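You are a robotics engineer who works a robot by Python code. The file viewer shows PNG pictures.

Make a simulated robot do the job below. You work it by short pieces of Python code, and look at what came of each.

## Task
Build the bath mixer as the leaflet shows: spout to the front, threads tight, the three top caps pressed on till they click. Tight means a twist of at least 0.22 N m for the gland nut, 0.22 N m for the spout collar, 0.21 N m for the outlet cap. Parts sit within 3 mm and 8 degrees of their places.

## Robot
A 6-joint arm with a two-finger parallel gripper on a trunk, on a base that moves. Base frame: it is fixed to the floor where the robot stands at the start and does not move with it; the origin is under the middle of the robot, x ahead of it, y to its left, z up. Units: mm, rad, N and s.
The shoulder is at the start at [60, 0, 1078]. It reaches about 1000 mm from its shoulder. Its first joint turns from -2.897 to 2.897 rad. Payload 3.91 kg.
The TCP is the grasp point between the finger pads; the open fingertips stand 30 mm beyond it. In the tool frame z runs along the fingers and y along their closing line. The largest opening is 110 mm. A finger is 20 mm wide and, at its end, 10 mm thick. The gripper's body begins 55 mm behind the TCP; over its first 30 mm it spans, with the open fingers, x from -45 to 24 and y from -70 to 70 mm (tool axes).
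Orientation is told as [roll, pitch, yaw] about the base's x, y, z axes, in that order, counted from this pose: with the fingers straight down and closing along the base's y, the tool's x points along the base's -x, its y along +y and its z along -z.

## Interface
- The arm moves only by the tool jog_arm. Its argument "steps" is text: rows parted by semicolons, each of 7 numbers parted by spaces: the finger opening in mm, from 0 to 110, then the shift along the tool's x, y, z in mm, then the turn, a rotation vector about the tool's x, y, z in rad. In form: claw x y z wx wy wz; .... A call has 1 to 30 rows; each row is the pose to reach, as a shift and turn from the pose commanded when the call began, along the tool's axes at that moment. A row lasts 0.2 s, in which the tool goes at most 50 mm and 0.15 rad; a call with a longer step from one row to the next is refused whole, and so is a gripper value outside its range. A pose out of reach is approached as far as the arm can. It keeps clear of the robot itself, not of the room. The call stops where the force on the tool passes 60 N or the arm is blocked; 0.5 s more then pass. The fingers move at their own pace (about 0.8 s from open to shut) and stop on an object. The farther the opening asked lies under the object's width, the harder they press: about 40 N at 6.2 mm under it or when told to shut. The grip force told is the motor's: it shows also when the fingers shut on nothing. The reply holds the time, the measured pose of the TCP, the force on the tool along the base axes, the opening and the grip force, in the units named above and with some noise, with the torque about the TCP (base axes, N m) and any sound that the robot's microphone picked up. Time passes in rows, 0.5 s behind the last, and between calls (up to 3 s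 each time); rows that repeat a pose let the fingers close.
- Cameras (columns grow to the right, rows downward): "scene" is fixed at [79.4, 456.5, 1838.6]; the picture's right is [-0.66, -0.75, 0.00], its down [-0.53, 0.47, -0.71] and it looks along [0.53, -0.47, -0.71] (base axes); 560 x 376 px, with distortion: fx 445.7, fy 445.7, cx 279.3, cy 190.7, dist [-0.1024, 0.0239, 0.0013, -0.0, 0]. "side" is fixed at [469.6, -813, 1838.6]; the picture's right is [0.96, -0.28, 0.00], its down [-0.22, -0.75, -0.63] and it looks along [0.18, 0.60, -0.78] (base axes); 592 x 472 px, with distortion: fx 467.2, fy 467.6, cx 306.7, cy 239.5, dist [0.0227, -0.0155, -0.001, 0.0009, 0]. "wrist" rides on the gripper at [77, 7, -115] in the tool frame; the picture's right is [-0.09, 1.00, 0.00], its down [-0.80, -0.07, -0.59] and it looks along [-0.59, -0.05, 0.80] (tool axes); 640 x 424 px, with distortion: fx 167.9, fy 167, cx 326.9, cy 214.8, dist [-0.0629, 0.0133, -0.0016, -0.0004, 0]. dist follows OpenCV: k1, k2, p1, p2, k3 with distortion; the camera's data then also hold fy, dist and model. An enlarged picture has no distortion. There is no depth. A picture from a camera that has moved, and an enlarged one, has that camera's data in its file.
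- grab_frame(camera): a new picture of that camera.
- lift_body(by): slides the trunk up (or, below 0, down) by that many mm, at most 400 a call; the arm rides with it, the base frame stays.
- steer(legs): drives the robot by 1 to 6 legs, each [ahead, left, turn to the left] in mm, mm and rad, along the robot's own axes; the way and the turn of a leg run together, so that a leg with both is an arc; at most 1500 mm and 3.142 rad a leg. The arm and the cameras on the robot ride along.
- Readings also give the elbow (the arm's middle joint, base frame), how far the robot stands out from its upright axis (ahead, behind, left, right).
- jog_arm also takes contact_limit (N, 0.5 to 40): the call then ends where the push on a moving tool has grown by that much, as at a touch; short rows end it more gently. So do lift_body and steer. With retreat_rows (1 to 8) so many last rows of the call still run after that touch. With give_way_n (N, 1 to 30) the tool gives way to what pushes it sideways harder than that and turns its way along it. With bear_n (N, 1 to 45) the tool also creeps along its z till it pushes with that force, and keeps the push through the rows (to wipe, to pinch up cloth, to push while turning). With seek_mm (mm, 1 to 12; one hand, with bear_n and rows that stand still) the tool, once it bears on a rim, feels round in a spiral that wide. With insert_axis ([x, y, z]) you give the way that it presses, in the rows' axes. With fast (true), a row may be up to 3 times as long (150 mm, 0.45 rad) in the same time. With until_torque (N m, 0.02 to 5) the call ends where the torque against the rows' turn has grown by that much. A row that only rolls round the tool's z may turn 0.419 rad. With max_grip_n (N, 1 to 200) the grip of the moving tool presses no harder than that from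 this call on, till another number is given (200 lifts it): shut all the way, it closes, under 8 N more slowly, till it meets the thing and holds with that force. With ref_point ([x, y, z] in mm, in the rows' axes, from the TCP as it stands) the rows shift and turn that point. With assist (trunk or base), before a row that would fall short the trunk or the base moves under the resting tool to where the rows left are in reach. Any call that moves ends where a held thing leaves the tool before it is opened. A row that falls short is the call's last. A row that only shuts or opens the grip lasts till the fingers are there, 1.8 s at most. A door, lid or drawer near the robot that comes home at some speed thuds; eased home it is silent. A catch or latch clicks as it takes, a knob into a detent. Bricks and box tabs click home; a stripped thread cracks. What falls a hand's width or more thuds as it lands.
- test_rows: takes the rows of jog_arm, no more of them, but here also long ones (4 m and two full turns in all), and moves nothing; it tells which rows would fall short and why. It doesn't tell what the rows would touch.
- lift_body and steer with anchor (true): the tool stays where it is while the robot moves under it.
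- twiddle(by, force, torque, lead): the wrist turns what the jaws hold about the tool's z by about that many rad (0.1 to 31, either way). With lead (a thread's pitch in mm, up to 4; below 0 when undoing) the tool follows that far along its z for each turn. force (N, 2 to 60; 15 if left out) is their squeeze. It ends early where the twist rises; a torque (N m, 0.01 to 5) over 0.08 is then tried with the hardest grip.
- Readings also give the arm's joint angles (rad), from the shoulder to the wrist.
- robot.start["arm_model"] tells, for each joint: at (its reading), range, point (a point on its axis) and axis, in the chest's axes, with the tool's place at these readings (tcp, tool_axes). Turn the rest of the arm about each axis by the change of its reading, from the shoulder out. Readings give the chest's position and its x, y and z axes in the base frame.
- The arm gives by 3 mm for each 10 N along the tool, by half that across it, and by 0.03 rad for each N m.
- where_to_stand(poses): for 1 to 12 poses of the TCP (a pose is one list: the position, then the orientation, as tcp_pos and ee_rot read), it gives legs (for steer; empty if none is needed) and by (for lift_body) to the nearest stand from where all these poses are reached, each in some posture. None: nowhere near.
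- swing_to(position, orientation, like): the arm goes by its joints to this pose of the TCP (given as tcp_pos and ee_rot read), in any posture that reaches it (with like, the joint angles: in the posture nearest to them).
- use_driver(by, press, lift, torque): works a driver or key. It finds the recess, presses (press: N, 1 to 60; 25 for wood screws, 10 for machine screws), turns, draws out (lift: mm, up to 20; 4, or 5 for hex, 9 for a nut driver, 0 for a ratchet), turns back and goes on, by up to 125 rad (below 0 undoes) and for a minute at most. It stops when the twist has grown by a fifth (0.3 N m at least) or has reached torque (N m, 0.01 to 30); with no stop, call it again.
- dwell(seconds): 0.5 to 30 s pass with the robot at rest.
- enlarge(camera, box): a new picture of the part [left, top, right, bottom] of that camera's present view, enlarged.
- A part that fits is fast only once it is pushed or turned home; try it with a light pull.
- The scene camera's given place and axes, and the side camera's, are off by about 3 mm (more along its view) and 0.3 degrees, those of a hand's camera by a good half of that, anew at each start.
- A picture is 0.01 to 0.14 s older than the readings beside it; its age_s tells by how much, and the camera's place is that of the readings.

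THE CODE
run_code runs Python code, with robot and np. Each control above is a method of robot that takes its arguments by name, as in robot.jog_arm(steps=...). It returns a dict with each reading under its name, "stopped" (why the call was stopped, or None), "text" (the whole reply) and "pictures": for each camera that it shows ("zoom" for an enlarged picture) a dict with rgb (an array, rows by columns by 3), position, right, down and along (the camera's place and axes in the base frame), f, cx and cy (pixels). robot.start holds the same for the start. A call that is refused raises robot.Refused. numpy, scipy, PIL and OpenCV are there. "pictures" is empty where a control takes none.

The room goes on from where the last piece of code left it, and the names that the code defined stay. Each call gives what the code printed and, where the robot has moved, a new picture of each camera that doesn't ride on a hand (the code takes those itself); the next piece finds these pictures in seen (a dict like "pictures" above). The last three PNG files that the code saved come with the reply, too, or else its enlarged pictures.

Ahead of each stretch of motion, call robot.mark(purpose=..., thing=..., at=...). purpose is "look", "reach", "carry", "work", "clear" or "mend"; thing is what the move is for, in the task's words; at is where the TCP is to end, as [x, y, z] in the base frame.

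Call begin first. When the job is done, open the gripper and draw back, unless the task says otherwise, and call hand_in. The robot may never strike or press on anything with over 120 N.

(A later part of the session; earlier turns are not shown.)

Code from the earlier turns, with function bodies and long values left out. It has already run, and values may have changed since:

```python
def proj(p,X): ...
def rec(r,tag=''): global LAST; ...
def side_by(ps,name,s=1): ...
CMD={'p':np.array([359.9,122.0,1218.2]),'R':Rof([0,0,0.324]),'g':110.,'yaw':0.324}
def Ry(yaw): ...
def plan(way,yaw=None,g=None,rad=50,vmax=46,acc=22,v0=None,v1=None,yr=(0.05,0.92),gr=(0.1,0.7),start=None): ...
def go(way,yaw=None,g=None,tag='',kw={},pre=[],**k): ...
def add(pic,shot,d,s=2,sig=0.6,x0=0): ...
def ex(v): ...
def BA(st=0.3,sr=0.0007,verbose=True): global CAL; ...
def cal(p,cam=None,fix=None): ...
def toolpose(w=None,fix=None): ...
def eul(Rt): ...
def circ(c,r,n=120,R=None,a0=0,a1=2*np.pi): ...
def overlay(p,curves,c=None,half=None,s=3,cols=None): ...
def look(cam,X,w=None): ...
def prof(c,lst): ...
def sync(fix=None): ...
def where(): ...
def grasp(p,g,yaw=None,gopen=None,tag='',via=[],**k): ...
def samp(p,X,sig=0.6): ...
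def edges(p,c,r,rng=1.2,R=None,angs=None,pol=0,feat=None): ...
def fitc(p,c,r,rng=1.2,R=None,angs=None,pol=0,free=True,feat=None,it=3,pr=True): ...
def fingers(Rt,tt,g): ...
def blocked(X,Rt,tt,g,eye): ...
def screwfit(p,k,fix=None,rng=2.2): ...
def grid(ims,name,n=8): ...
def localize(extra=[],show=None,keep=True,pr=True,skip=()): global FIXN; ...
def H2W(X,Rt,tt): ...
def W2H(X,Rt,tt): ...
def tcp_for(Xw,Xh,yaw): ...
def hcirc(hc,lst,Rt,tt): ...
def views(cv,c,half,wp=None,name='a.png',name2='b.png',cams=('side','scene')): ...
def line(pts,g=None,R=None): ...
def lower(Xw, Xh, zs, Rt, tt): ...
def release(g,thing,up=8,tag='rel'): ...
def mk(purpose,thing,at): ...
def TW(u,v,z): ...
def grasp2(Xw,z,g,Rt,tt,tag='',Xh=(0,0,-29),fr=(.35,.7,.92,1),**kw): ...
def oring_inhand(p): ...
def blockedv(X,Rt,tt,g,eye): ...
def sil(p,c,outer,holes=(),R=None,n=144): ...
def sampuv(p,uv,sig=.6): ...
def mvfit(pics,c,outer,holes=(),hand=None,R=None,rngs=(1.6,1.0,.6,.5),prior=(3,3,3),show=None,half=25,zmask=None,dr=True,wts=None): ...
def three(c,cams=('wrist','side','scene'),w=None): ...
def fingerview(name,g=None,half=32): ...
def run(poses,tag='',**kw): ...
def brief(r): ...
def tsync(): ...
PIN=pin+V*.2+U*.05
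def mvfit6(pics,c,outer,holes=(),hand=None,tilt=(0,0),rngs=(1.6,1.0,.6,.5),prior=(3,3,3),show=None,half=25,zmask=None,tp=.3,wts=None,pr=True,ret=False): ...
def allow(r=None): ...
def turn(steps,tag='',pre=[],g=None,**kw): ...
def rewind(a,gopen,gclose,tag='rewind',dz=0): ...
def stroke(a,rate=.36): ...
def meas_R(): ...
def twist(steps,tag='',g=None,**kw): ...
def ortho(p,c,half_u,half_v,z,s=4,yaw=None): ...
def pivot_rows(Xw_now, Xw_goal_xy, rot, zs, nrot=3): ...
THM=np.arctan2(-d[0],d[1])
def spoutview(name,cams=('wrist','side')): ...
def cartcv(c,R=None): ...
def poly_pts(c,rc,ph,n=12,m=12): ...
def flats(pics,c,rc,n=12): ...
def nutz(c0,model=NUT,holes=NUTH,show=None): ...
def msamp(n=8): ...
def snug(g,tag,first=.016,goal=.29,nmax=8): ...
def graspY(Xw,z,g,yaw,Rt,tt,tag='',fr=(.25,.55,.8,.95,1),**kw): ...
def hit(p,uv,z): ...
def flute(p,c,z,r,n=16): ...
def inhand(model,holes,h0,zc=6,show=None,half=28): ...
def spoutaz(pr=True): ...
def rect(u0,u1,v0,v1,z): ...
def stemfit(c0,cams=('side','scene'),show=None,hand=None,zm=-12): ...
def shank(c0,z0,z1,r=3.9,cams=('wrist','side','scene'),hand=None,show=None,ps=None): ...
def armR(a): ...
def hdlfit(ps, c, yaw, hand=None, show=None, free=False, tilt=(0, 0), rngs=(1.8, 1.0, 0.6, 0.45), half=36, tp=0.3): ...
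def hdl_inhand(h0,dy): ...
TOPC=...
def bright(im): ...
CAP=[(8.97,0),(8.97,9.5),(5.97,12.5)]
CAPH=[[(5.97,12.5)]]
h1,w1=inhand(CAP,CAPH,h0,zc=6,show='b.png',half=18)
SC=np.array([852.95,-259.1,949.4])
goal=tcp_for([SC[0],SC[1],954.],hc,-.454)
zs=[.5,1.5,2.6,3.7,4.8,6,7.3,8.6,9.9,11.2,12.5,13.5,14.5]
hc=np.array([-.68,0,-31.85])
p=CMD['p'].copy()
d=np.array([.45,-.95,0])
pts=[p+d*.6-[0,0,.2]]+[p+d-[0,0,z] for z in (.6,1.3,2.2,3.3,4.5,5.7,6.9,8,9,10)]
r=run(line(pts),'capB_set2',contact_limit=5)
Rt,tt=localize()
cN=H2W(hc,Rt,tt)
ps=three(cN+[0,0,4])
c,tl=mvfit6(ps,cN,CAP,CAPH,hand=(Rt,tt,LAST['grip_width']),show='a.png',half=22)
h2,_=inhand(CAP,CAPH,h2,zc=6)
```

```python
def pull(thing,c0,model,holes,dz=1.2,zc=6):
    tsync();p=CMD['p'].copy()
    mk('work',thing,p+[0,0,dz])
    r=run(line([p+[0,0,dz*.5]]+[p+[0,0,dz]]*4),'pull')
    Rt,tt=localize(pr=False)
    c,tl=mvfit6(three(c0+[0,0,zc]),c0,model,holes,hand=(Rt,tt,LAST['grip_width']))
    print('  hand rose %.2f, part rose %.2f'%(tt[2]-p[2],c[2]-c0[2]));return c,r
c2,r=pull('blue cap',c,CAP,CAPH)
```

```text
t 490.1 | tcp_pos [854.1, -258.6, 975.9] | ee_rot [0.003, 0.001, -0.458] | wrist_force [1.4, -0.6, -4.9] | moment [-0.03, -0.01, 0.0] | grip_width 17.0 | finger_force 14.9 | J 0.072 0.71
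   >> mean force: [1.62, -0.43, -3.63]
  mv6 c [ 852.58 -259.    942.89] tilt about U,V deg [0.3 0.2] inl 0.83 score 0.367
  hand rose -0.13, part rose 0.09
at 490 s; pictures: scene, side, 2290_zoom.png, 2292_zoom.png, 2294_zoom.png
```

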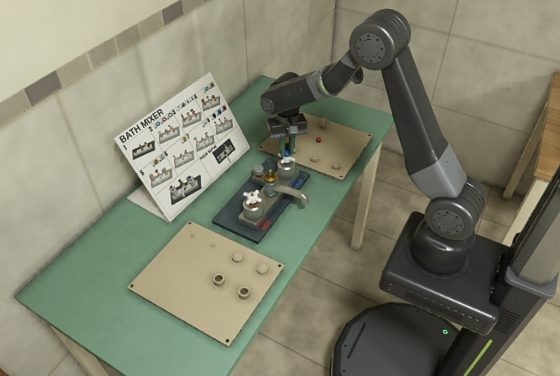

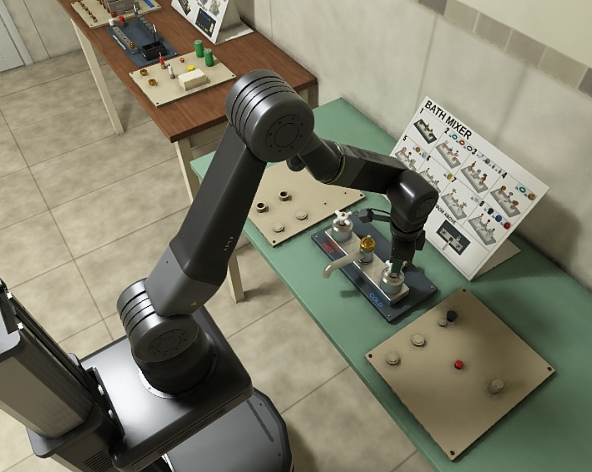

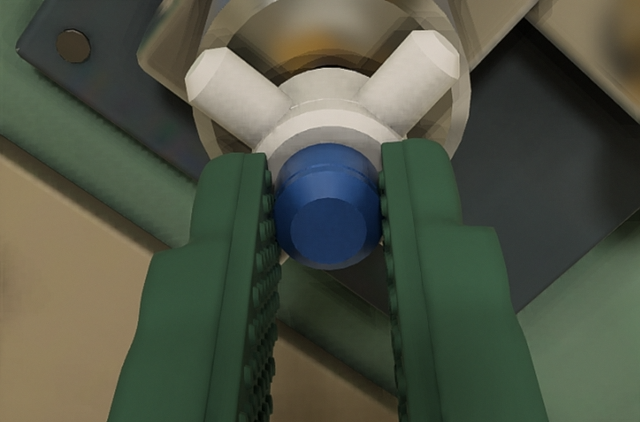

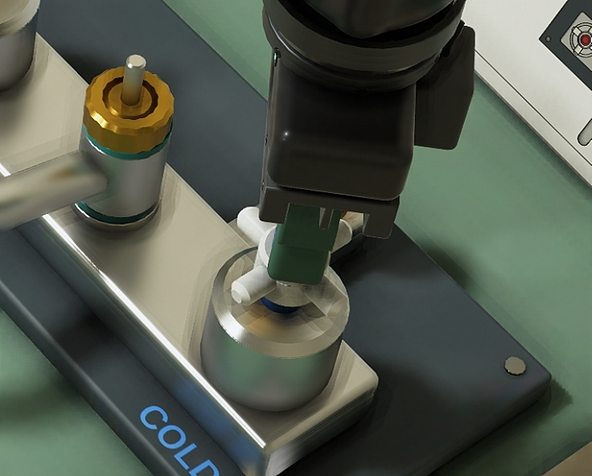

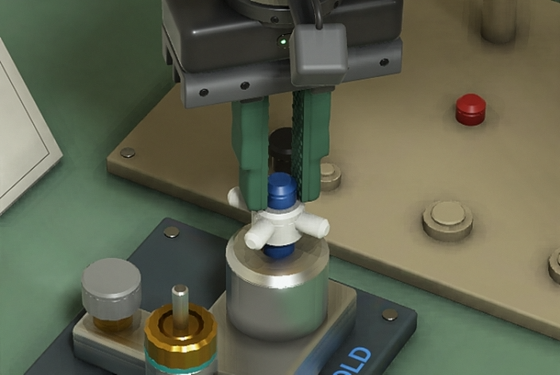

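```python
CAPB_=c2.copy()
release(33,'blue cap',up=8)
Rt,tt=localize(pr=False);CMD['R']=meas_R();CMD['yaw']=eul(CMD['R'])[2];tsync()
cK=np.array([967.6,-370.0,831.7])
p=CMD['p'].copy();goal=np.array([cK[0],cK[1],889.])
mk('reach','black knob',[cK[0],cK[1],866])
r=go([p+[0,0,18],[goal[0],goal[1],975],goal],yaw=.07,g=36,rad=[10,50],yr=(.1,.9),gr=(.2,.7),v1=14,tag='hov_knob')
Rt,tt=localize()
ps=three(cK+[0,0,10])
ims=[]
for q in ps:
    q=dict(q);q['rgb']=bright(q['rgb'])
    ims.append(overlay(q,[],cK+[0,0,10],20))
side_by(ims,'a.png',.66)
for z in (20,20.5,21):
    fitc(ps[0],cK+[0,0,z],10.3,rng=1.2);fitc(ps[0],cK+[0,0,z-1.8],12.2,rng=1.0)
```

```text
t 492.3 | tcp_pos [853.0, -258.6, 983.9] | ee_rot [0.003, 0.001, -0.458] | wrist_force [0.6, 0.5, -0.1] | moment [0.02, 0.01, 0.04] | grip_width 33.0 | finger_force 0.2 | J 0.072 0.71
rows 8
t 494.3 | tcp_pos [968.2, -369.7, 889.9] | ee_rot [-0.002, 0.005, 0.072] | wrist_force [0.8, -0.5, -0.2] | moment [0.01, 0.01, -0.02] | grip_width 35.7 | finger_force 0.1 | J 0.286 -0.033
loc ['scrCB'] res [-0.1 -0.1] fix [-0.19 -0.45 -0.32  0.33 -0.56 -0.31]
true TCP [ 968.25 -368.92  889.34] eul [-2.9  5.  72.2] err vs cmd [0.65 1.08 0.34]
  fit c [ 967.89 -370.25  851.7 ] r 10.49 mad 0.016 inl 1.00
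  fit c [ 967.25 -370.22  849.9 ] r 12.12 mad 0.128 inl 0.62
  fit c [ 967.64 -370.24  852.2 ] r 10.46 mad 0.017 inl 1.00
  fit c [ 967.57 -370.25  850.4 ] r 12.46 mad 0.028 inl 0.86
  fit c [ 967.39 -370.24  852.7 ] r 10.43 mad 0.018 inl 1.00
  fit c [ 967.32 -370.24  850.9 ] r 12.42 mad 0.033 inl 0.86
at 494 s; pictures: scene, side, a.png
```

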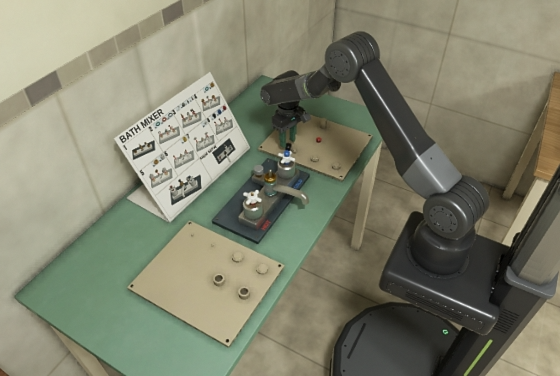

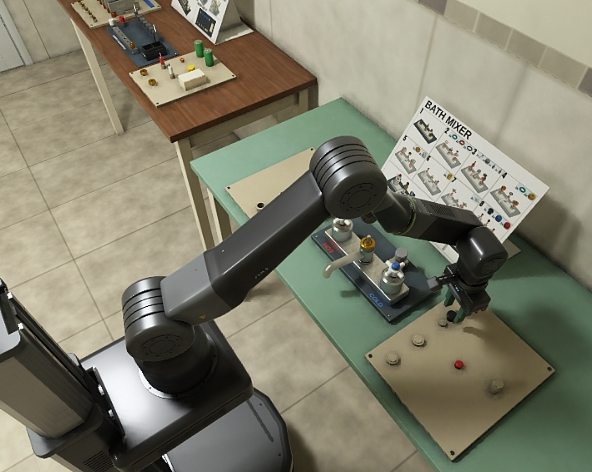

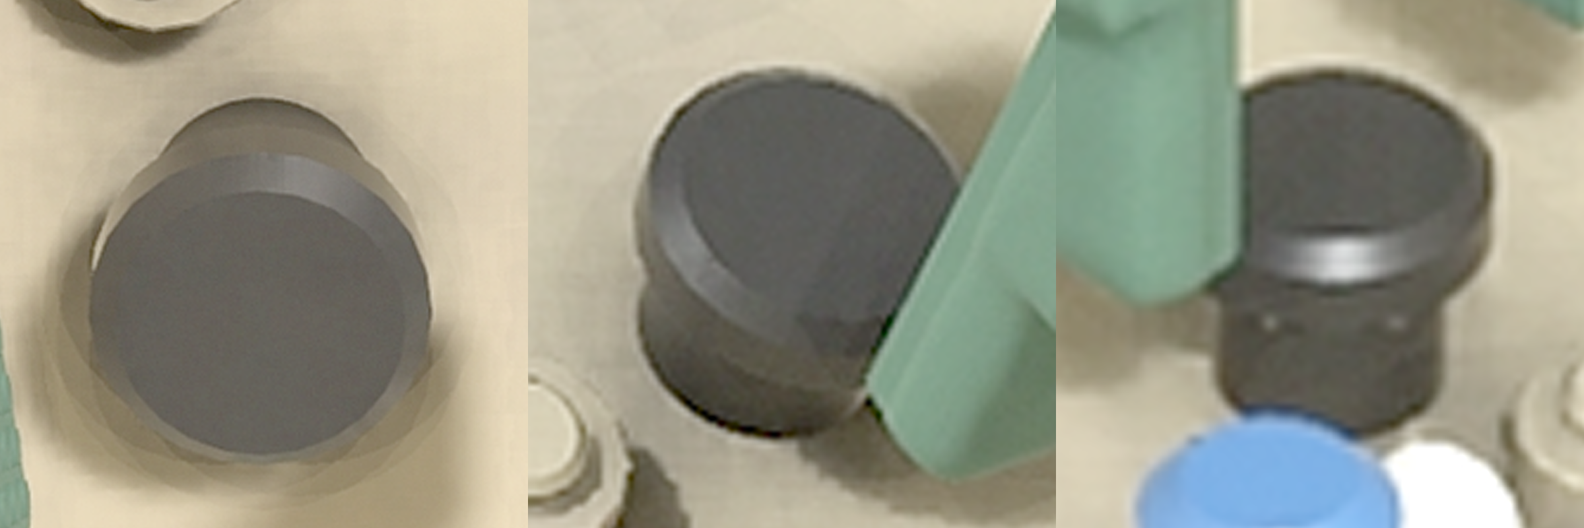

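```python
if 'sil0' not in globals(): sil0=sil
class KL(list): pass
KNB=KL([(12.46,14.2),(12.46,18.7),(10.46,20.6)]);KNH=[[(10.46,20.6)]];RS=8.6
def sil(p,c,outer,holes=(),R=None,n=144):
    X,N=sil0(p,c,list(outer),holes,R,n)
    if isinstance(outer,KL):
        Rm=np.eye(3) if R is None else R;d=(p['position']-c)*[1,1,0];d/=np.linalg.norm(d)
        loc=(X-c)@Rm;keep=~((loc[:,2]<15)&((X-c)@d>8.5));X,N=X[keep],N[keep]
        X2,N2=sil0(p,c,[(RS,0),(RS,3)],(),R,n);m=((X2-c)@d>RS*.72)
        X=np.r_[X,X2[m]];N=np.r_[N,N2[m]]
    return X,N
cK,tl=mvfit6(ps,cK,KNB,KNH,hand=(Rt,tt,36),tp=.003,show='a.png',half=20)
print(W2H(cK,Rt,tt))
```

```text
mv6 c [ 966.99 -370.26  831.47] tilt about U,V deg [0.7 1.2] inl 0.57 score 0.455
[ -1.06  -1.08 -57.87]
at 494 s; pictures: a.png
```

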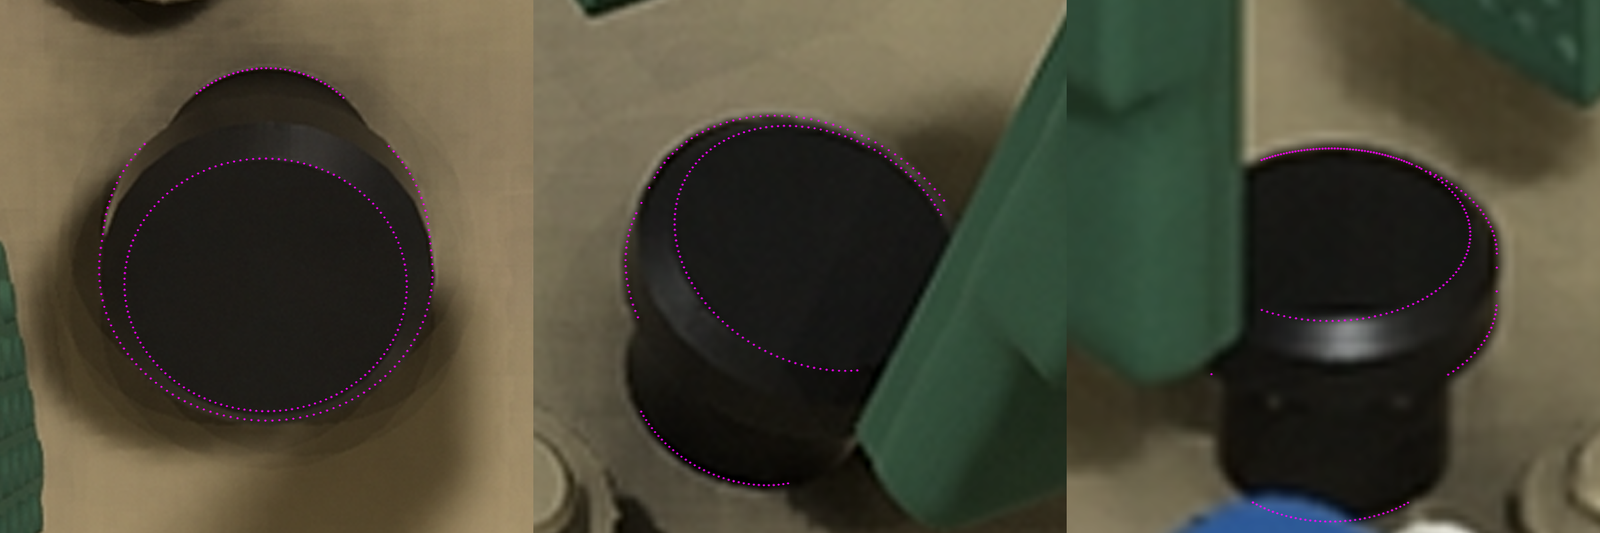

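```python
res=[]
for H in (20.3,20.7,21.1,21.5):
    for RS in (8.4,8.7,9.0):
        for zb in (6.4,5.4):
            m=KL([(12.46,H-zb),(12.46,H-1.9),(10.46,H)]);mh=[[(10.46,H)]]
            c,tl=mvfit6(ps,[967.4,-370.2,831.7],m,mh,hand=(Rt,tt,36),pr=False,rngs=(.8,.5))
            sc=0
            for q in ps:
                X,N=sil(q,c,m,mh,ex([*tl,0]));k_=~blockedv(X,Rt,tt,36,q['position']);X,N=X[k_],N[k_]
                uv=proj(q,X);k=q['f']/((c-q['position'])@q['along'])
                sc+=np.clip(np.linalg.norm(np.log(sampuv(q,uv-N*k*.12)+12)-np.log(sampuv(q,uv+N*k*.12)+12),axis=1),0,.5).mean()
            res.append((round(sc,3),H,RS,zb,c.round(2),np.degrees(tl).round(1)))
res.sort(key=lambda t:-t[0])
for x in res[:10]: print(x)
```

```text
(np.float64(0.79), 20.3, 9.0, 6.4, array([ 967.3 , -370.16,  831.78]), array([0.6, 0.7]))
(np.float64(0.788), 20.3, 8.7, 6.4, array([ 966.95, -370.27,  831.76]), array([0.3, 1.6]))
(np.float64(0.784), 20.7, 8.7, 6.4, array([ 967.16, -370.17,  831.39]), array([0.6, 1. ]))
(np.float64(0.784), 20.7, 9.0, 6.4, array([ 967.46, -370.04,  831.45]), array([1. , 0.2]))
(np.float64(0.784), 21.1, 8.7, 6.4, array([ 967.35, -370.06,  831.05]), array([0.9, 0.5]))
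(np.float64(0.782), 21.1, 8.4, 6.4, array([ 967.02, -370.18,  831.  ]), array([0.5, 1.3]))
(np.float64(0.78), 20.7, 8.4, 6.4, array([ 966.8 , -370.28,  831.38]), array([0.3, 1.9]))
(np.float64(0.77), 20.3, 8.4, 6.4, array([ 966.62, -370.4 ,  831.76]), array([-0.1,  2.4]))
(np.float64(0.763), 21.1, 9.0, 6.4, array([ 967.6 , -369.92,  831.14]), array([ 1.3, -0.3]))
(np.float64(0.759), 20.3, 9.0, 5.4, array([ 967.28, -370.15,  831.79]), array([0.6, 0.7]))
at 494 s; pictures: none, as the robot has not moved
```

```python
RS=8.97;KNB=KL([(12.46,14.0),(12.46,18.5),(10.46,20.4)]);KNH=[[(10.46,20.4)]]
cK=np.array([967.45,-370.2,831.7])
r=graspY(cK+[0,.3,0],865.5,21.2,.07,Rt,tt,'grasp_knob')
Rt,tt=localize()
ps=three(cK+[0,0,10])
c,tl=mvfit6(ps,cK,KNB,KNH,hand=(Rt,tt,LAST['grip_width']),show='a.png',half=22)
hc=W2H(c,Rt,tt);print(hc)
h0,w0=inhand(KNB,KNH,hc,zc=10)
tsync();p=CMD['p'].copy()
mk('carry','black knob',tcp_for([PIN[0],PIN[1],950.5],hc,.07))
r=run(line([p+[0,0,2.5],p+[0,0,6],p+[0,0,8],p+[0,0,8.5],p+[0,0,8.5]]),'knob_lift')
h1,w1=inhand(KNB,KNH,h0,zc=10,show='b.png',half=22)
```

```text
t 496.4 | tcp_pos [967.0, -371.3, 867.1] | ee_rot [-0.001, -0.009, 0.069] | wrist_force [0.9, 0.2, 3.0] | moment [0.06, -0.02, -0.02] | grip_width 24.1 | finger_force 15.8 | J 0.291 -0.04
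loc ['scrCB'] res [ 0. -0.] fix [-0.23  0.17 -0.01  0.21  0.24 -0.08]
true TCP [ 966.08 -372.46  867.4 ] eul [ 0.6 -8.9 69.8] err vs cmd [-1.37 -2.56  1.9 ]
  mv6 c [ 966.52 -371.48  832.53] tilt about U,V deg [2.3 0.6] inl 0.49 score 0.464
[  0.2    0.92 -34.87]
  in hand [  0.03  -0.36 -33.98] tilt fwd/left deg [-1.2  0.6]
t 497.5 | tcp_pos [967.3, -372.8, 874.1] | ee_rot [0.002, -0.004, 0.068] | wrist_force [-0.5, 0.6, 0.4] | moment [0.0, -0.03, -0.02] | grip_width 24.1 | finger_force 15.6 | J 0.293 -0.04
  in hand [  0.05  -0.41 -34.07] tilt fwd/left deg [-1.3  0.8]
at 498 s; pictures: scene, side, a.png, b.png
```

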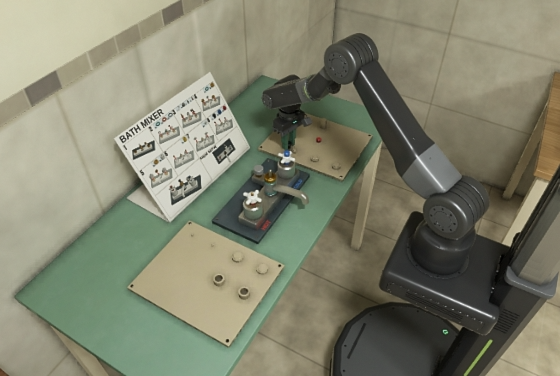

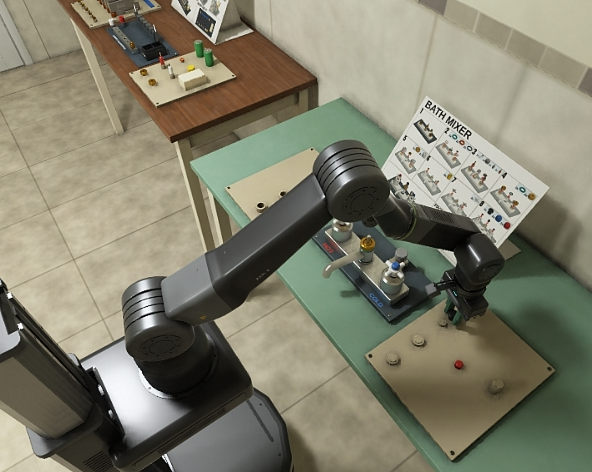

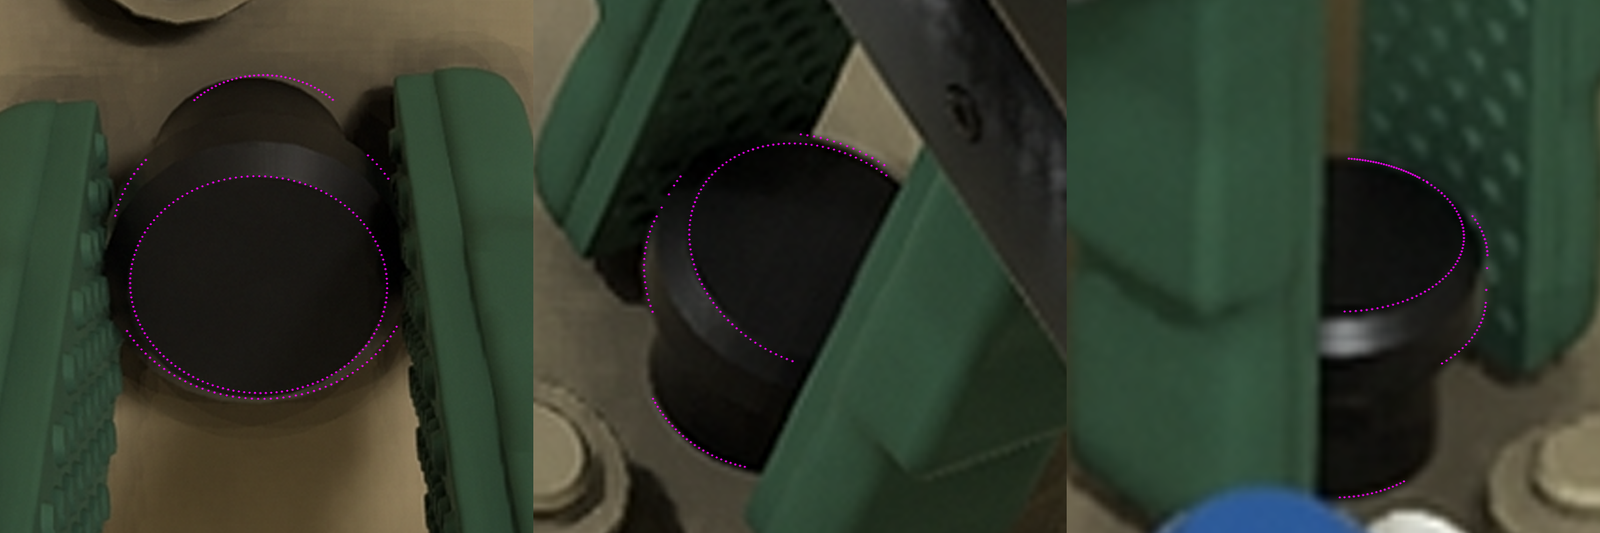

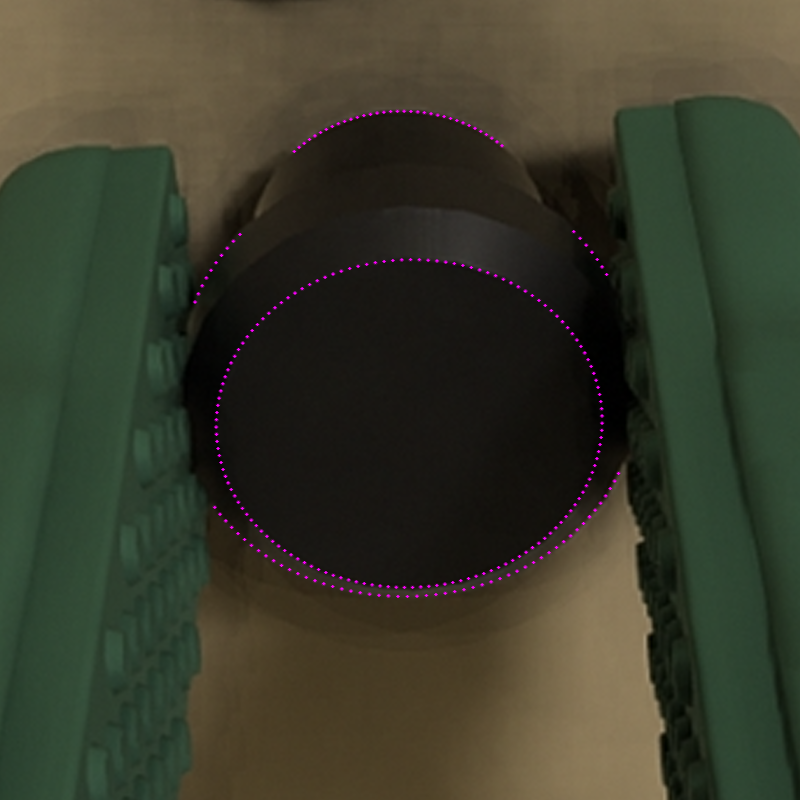

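```python
PT=stemfit([821.5,-164.2,957.],show='b.png',cams=('side','scene'))
hc=np.array([.15,-.35,-34.5]);CMD['R']=meas_R();p=CMD['p'].copy()
goal=tcp_for([821.55,-164.25,962.],hc,.07);print(goal)
r=go([p+[0,0,70],[905,-283,1010],[goal[0],goal[1],1014],goal],yaw=.07,rad=[45,45,15],v0=14,v1=7,tag='knob_pin')
Rt,tt=localize()
cN=H2W(hc,Rt,tt);print(cN)
if not r['stopped']:
    ps=three(cN)
    c,tl=mvfit6(ps,cN,KNB,KNH,hand=(Rt,tt,LAST['grip_width']))
    print(W2H(c,Rt,tt));h2,_=inhand(KNB,KNH,h1,zc=10)
    s=shank([821.55,-164.25],937,950,r=4.0,hand=(Rt,tt,LAST['grip_width']))
    side_by([overlay(q,[circ([s[0],s[1],957],3.2),circ([s[0],s[1],945],4),circ(c,8.97),circ(c+ex([*tl,0])@[0,0,20.4],10.46)],cN-[0,0,0],28) for q in ps],'a.png',.66)
```

```text
mv c [ 821.6  -164.35  957.06] dr 0.28 inl 0.82
[ 821.38 -163.91  996.5 ]
rows 13
t 500.4 | tcp_pos [822.7, -162.8, 995.8] | ee_rot [0.0, 0.008, 0.069] | wrist_force [-0.1, 0.2, 0.0] | moment [-0.01, -0.02, -0.04] | grip_width 24.1 | finger_force 15.0 | J -0.12 0.372
loc ['scrHF', 'scrCF', 'scrHB', 'R1', 'L3', 'L2', 'R4'] res [ 0.8 -0.5 -1.9 -0.1 -0.7  0.2 -0.1  0.1  2.4  0.1 -0.8  0.2  0.7  0.1] fix [ 0.75 -0.03 -1.11 -0.8   0.62 -0.14]
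true TCP [ 823.19 -162.47  995.31] eul [-0.7  6.6 69.3] err vs cmd [ 1.81  1.44 -1.19]
[ 823.14 -162.85  960.81]
  mv6 c [ 822.92 -162.8   961.23] tilt about U,V deg [-0.3  2.1] inl 0.71 score 0.533
[ -0.07  -0.29 -34.08]
  in hand [  0.02  -0.4  -34.14] tilt fwd/left deg [-1.3  1.7]
  mv c [ 821.31 -164.09  950.  ] dr 0.11 inl 0.83
at 500 s; pictures: scene, side, b.png, a.png
```

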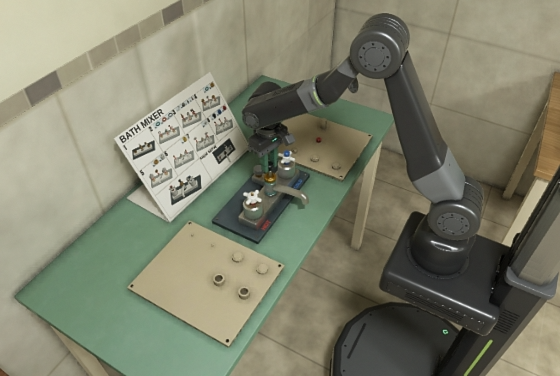

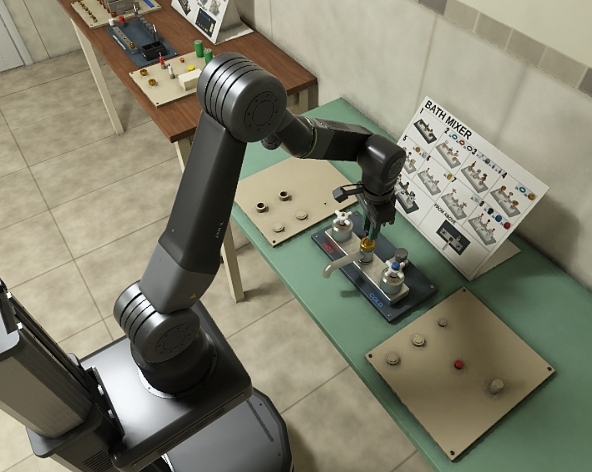

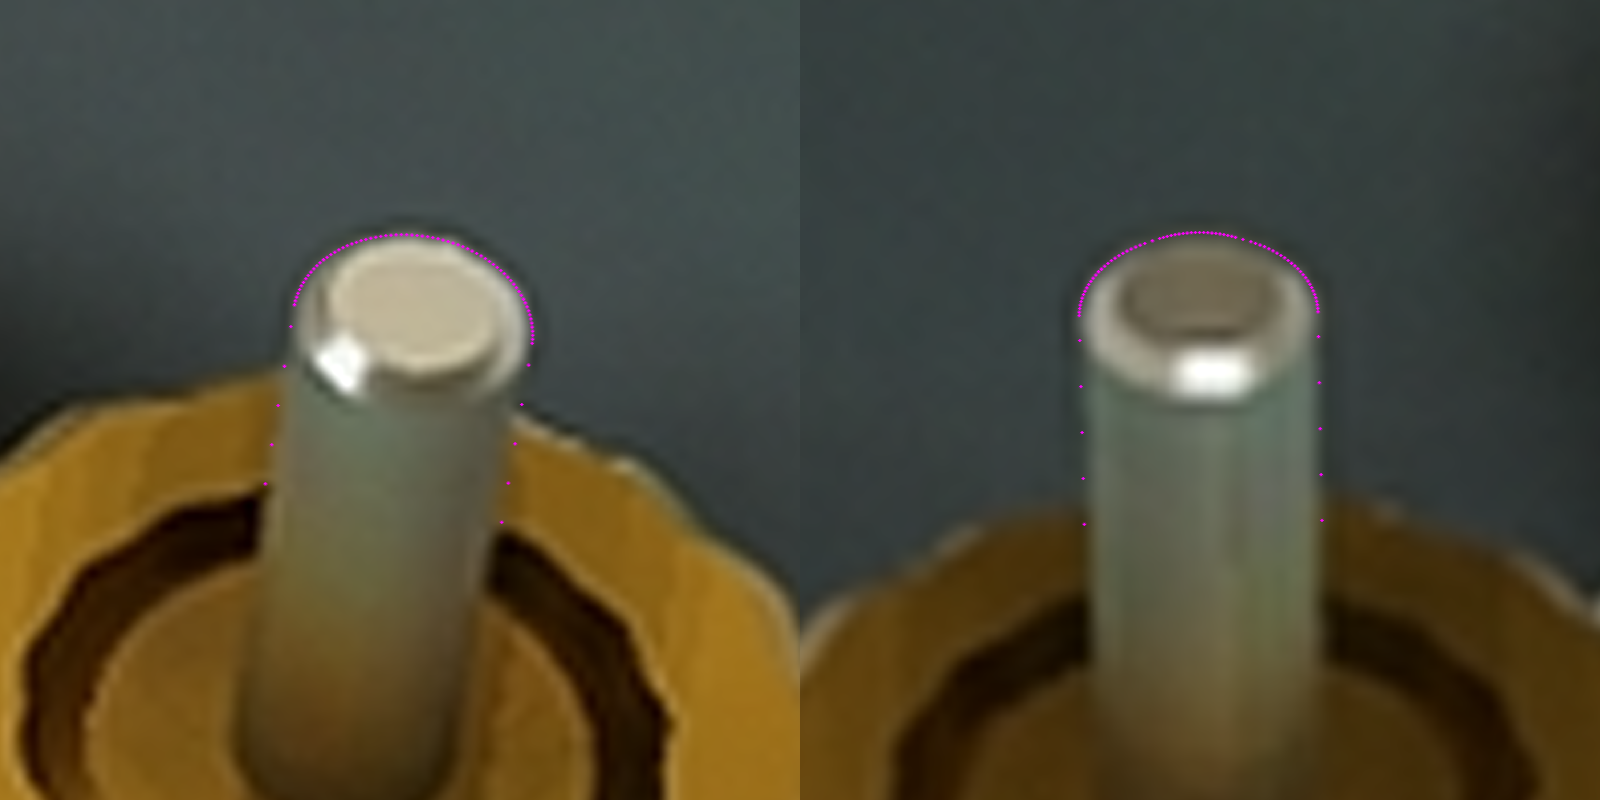

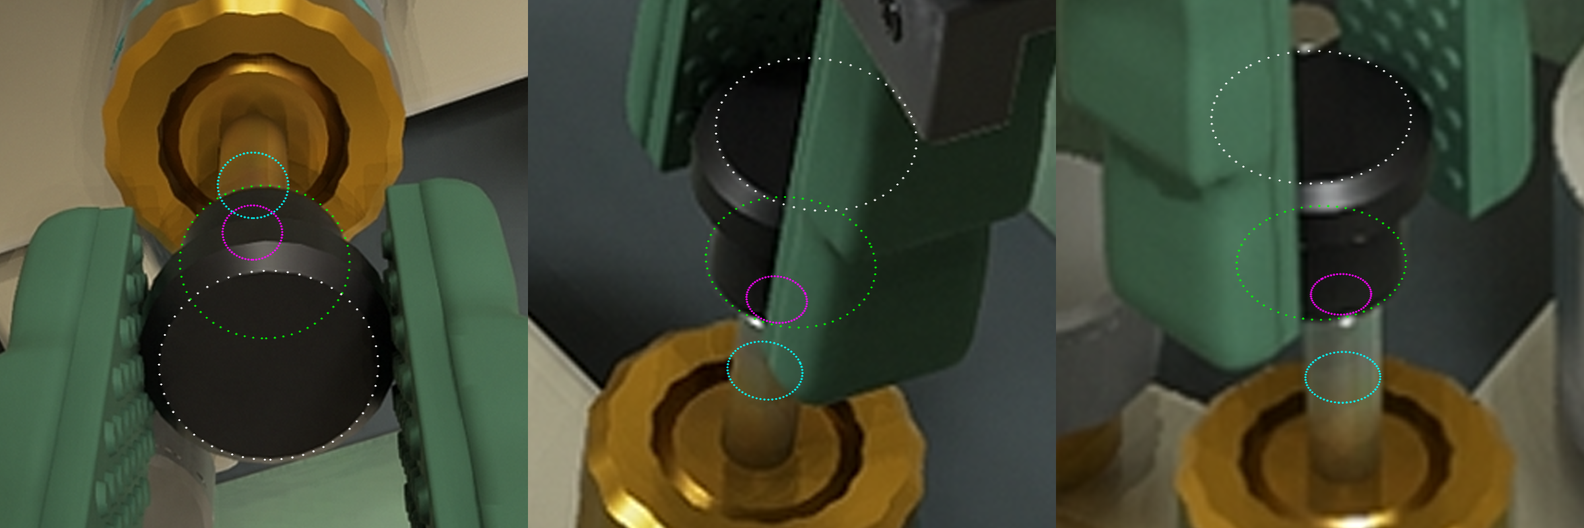

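```python
PT=np.array([821.47,-164.22,957.])
hc=np.array([-.03,-.35,-34.1]);tsync();p=CMD['p'].copy()
d=np.array([-1.45,-.95,0])
zs=[.6,1.7,2.9,4.1,5.3,6.5,7.8,9.1,10.4,11.6,12.8,14,15.2,16.4,17.6,18.8,20]
r=run(line([p+d-[0,0,z] for z in zs]),'knob_set',contact_limit=5.5)
Rt,tt=localize()
cN=H2W(hc,Rt,tt);print(cN,cN-PT)
ps=three(cN+[0,0,6])
c,tl=mvfit6(ps,cN,KNB,KNH,hand=(Rt,tt,LAST['grip_width']),show='a.png',half=26)
print(W2H(c,Rt,tt));h2,_=inhand(KNB,KNH,h2,zc=10)
```

```text
t 504.0 | tcp_pos [822.1, -163.4, 982.5] | ee_rot [0.0, 0.006, 0.069] | wrist_force [2.0, -1.6, 0.5] | moment [-0.03, -0.05, 0.0] | grip_width 24.1 | finger_force 15.3 | J -0.122 0.374
   >> stopped in row 15: the force on the tool changed by as much as was asked; the commanded pose now lies on the row's line, as far along as the tool got
loc ['scrHF', 'scrCF', 'scrHB', 'R1', 'L3', 'L2', 'R4'] res [ 0.8 -0.7 -1.4  0.  -0.6  0.6 -0.1 -0.1  2.6  0.  -0.9  0.1  0.6  0.1] fix [-0.07  0.57 -1.42  0.39 -0.36  0.77]
true TCP [ 821.18 -163.42  981.34] eul [-1.4  4.9 69.7] err vs cmd [-0.56  0.    3.63]
[ 821.01 -163.83  947.24] [-0.46  0.39 -9.76]
  mv6 c [ 820.81 -163.72  947.29] tilt about U,V deg [-0.2  2.3] inl 0.65 score 0.493
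[ -0.23  -0.23 -34.05]
  in hand [ -0.37  -0.46 -33.71] tilt fwd/left deg [-1.5  2.1]
at 504 s; pictures: scene, side, a.png
```

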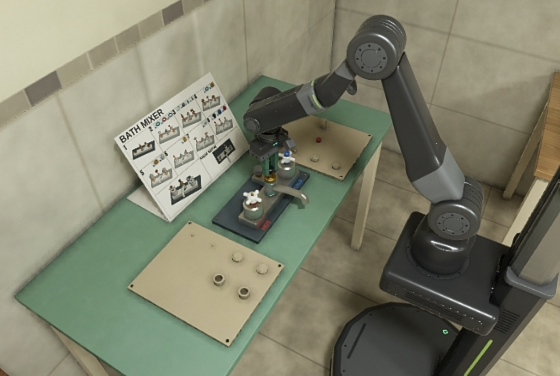

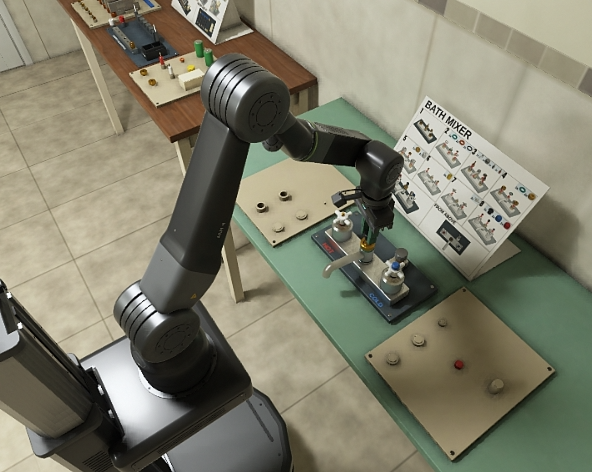

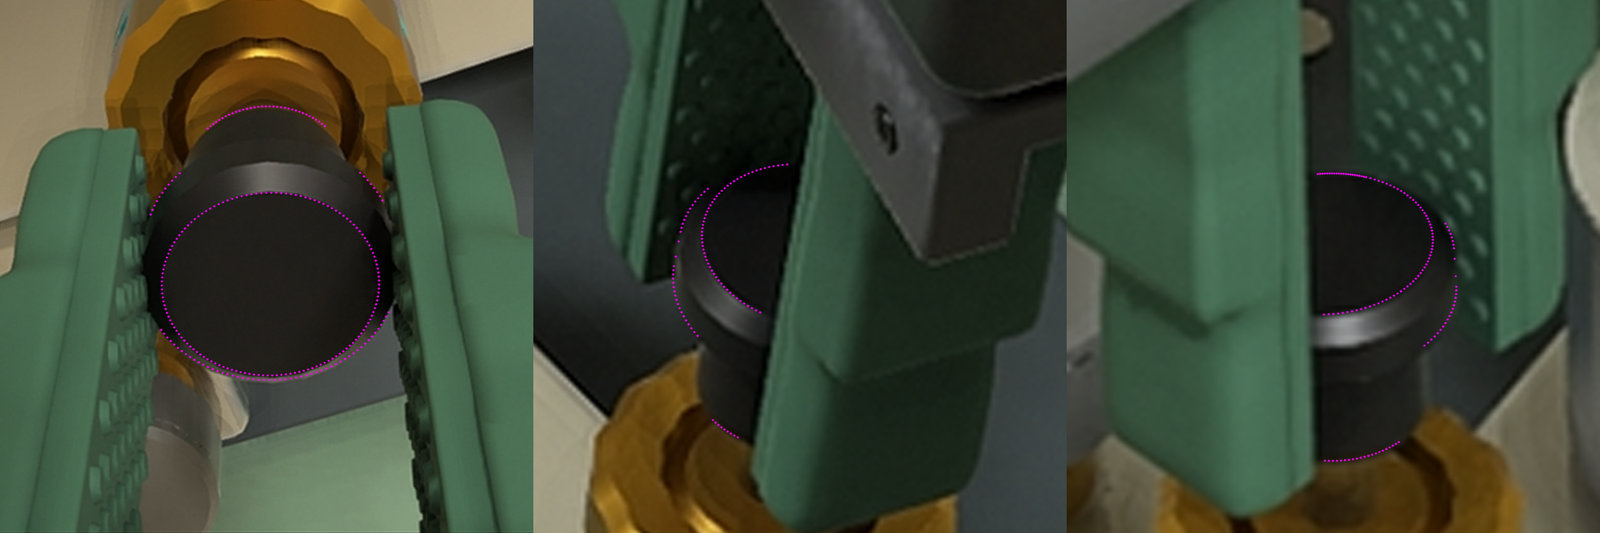

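```python
tsync();p=CMD['p'].copy()
mk('work','black knob',p-[0,0,1])
d=np.array([.35,-.25,0])
r=run(line([p+d-[0,0,z] for z in (.7,1.4,2.1,2.8,3.5,4.2,4.9,5.6,6.3)]),'knob_press',contact_limit=12)
Rt,tt=localize()
cN=H2W(hc,Rt,tt);print(cN,cN-PT)
ps=three(cN+[0,0,6])
c,tl=mvfit6(ps,c,KNB,KNH,hand=(Rt,tt,LAST['grip_width']),show='a.png',half=26)
print(W2H(c,Rt,tt));h2,_=inhand(KNB,KNH,h2,zc=10)
```

```text
t 506.5 | tcp_pos [820.0, -164.2, 981.4] | ee_rot [0.0, 0.006, 0.071] | wrist_force [-0.5, -3.6, 1.8] | moment [-0.03, -0.08, 0.02] | grip_width 24.1 | finger_force 15.4 | J -0.122 0.374
   >> heard: snap
   >> stopped in row 9: the force on the tool changed by as much as was asked; the commanded pose now lies on the row's line, as far along as the tool got
loc ['scrHF', 'scrCF', 'scrHB', 'R1', 'L3', 'L2', 'R4'] res [ 0.5 -0.  -1.3  0.2  0.   0.6 -1.7 -1.3  3.4  0.5 -1.1 -0.2  2.4  0.4] fix [-0.02 -1.02  0.4   0.79 -0.44  0.91]
true TCP [ 821.78 -163.82  980.03] eul [-1.9  7.9 70.6] err vs cmd [ 0.25 -0.15  4.99]
[ 821.51 -164.25  945.93] [  0.04  -0.03 -11.07]
  mv6 c [ 821.19 -163.87  945.96] tilt about U,V deg [0.6 2.1] inl 0.59 score 0.474
[ -0.32   0.05 -34.07]
  in hand [ -0.46  -0.46 -33.58] tilt fwd/left deg [-1.5  2.2]
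at 506 s; pictures: scene, side, a.png
```

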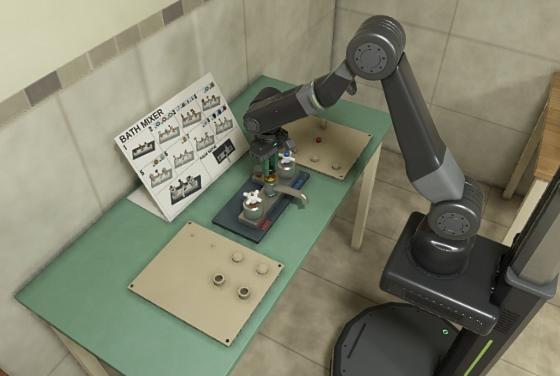

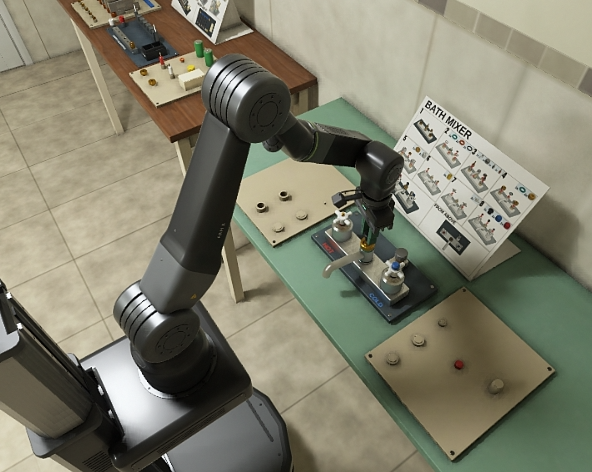

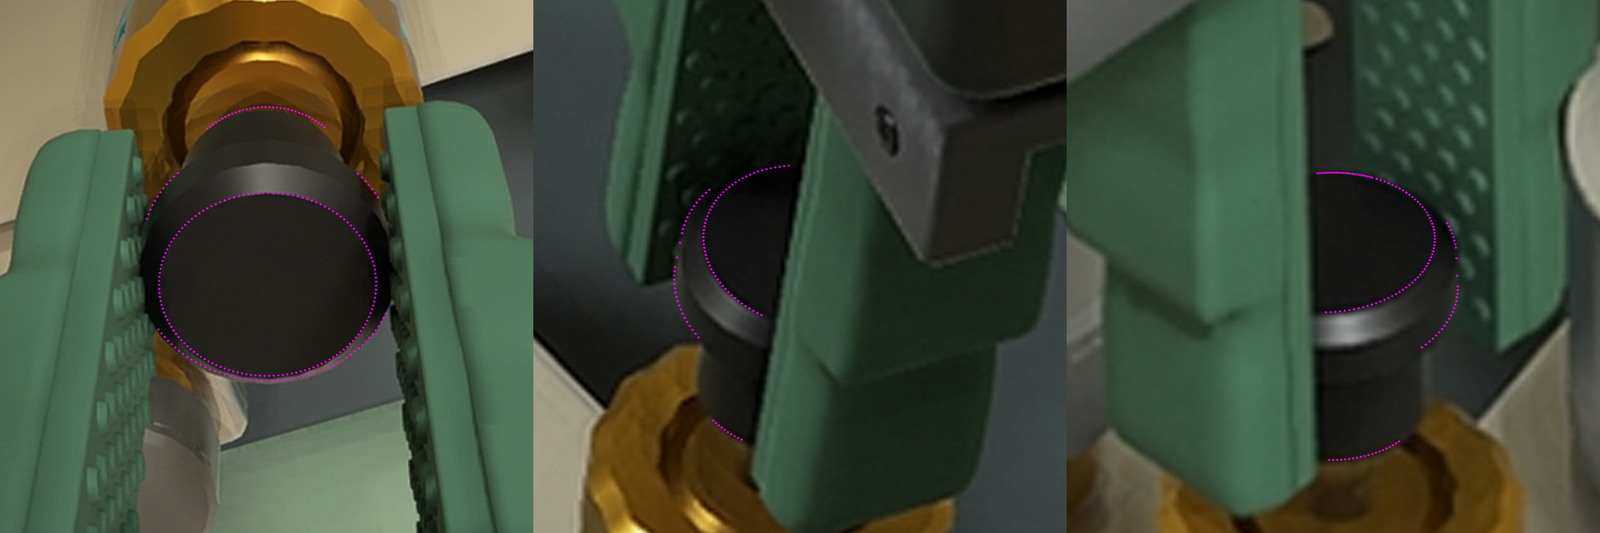

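```python
c2,r=pull('black knob',c,KNB,KNH,dz=1.4,zc=8)
mf=r.get('mean force');print(mf)
if mf is not None and mf[2]<-1.8 and c2[2]-c[2]<.6:
    KNOB_=c2.copy()
    release(38,'black knob',up=8)
    Rt,tt=localize(pr=False);CMD['R']=meas_R();CMD['yaw']=eul(CMD['R'])[2];tsync()
    c3,tl=mvfit6(three(c2+[0,0,8]),c2,KNB,KNH,hand=(Rt,tt,LAST['grip_width']),show='b.png',half=26)
    cR=np.array([928.1,-484.2,831.7])
    p=CMD['p'].copy();goal=np.array([cR[0],cR[1],881.])
    mk('reach','red cap',[cR[0],cR[1],862.9])
    r=go([p+[0,0,24],[865,-300,1008],[goal[0],goal[1],950],goal],yaw=.07,g=29,rad=[10,60,45],gr=(.2,.7),v1=14,tag='hov_capR')
    Rt,tt=localize()
    ps=three(cR+[0,0,6])
    cR=mvfit(ps,cR,CAP,CAPH,hand=(Rt,tt,29),show='a.png',half=20)
    print(W2H(cR,Rt,tt))
```

```text
t 507.5 | tcp_pos [820.0, -164.3, 981.5] | ee_rot [0.0, 0.006, 0.071] | wrist_force [1.6, -1.9, -5.4] | moment [-0.05, -0.1, 0.03] | grip_width 24.1 | finger_force 15.3 | J -0.12 0.372
   >> mean force: [1.38, -2.79, -5.17]
  mv6 c [ 821.3  -163.96  945.89] tilt about U,V deg [0.4 2. ] inl 0.63 score 0.478
  hand rose 0.01, part rose -0.07
[1.38, -2.79, -5.17]
t 509.7 | tcp_pos [822.5, -163.7, 991.6] | ee_rot [0.002, 0.005, 0.071] | wrist_force [0.1, 0.1, 0.1] | moment [0.02, 0.04, -0.01] | grip_width 37.6 | finger_force 0.1 | J -0.12 0.37
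  mv6 c [ 821.4  -164.09  945.72] tilt about U,V deg [0.9 1.2] inl 0.69 score 0.509
rows 12
t 513.3 | tcp_pos [928.6, -486.3, 881.8] | ee_rot [0.002, 0.001, 0.071] | wrist_force [-0.7, 0.1, -0.1] | moment [-0.01, -0.05, -0.02] | grip_width 28.7 | finger_force 0.1 | J 0.478 -0.227
loc ['scrCF', 'R4', 'scrCB'] res [ 0.6 -0.7  0.2  0.3 -5.5  0.9] fix [ 0.51 -0.83 -0.26  9.08  4.42  1.37]
true TCP [ 928.58 -486.82  881.28] eul [ 7.2  8.4 72.8] err vs cmd [ 0.48 -2.62  0.28]
  mv c [ 927.92 -484.24  831.75] dr -0.07 inl 0.62
[ -0.06   2.27 -49.55]
at 513 s; pictures: scene, side, b.png, a.png
```

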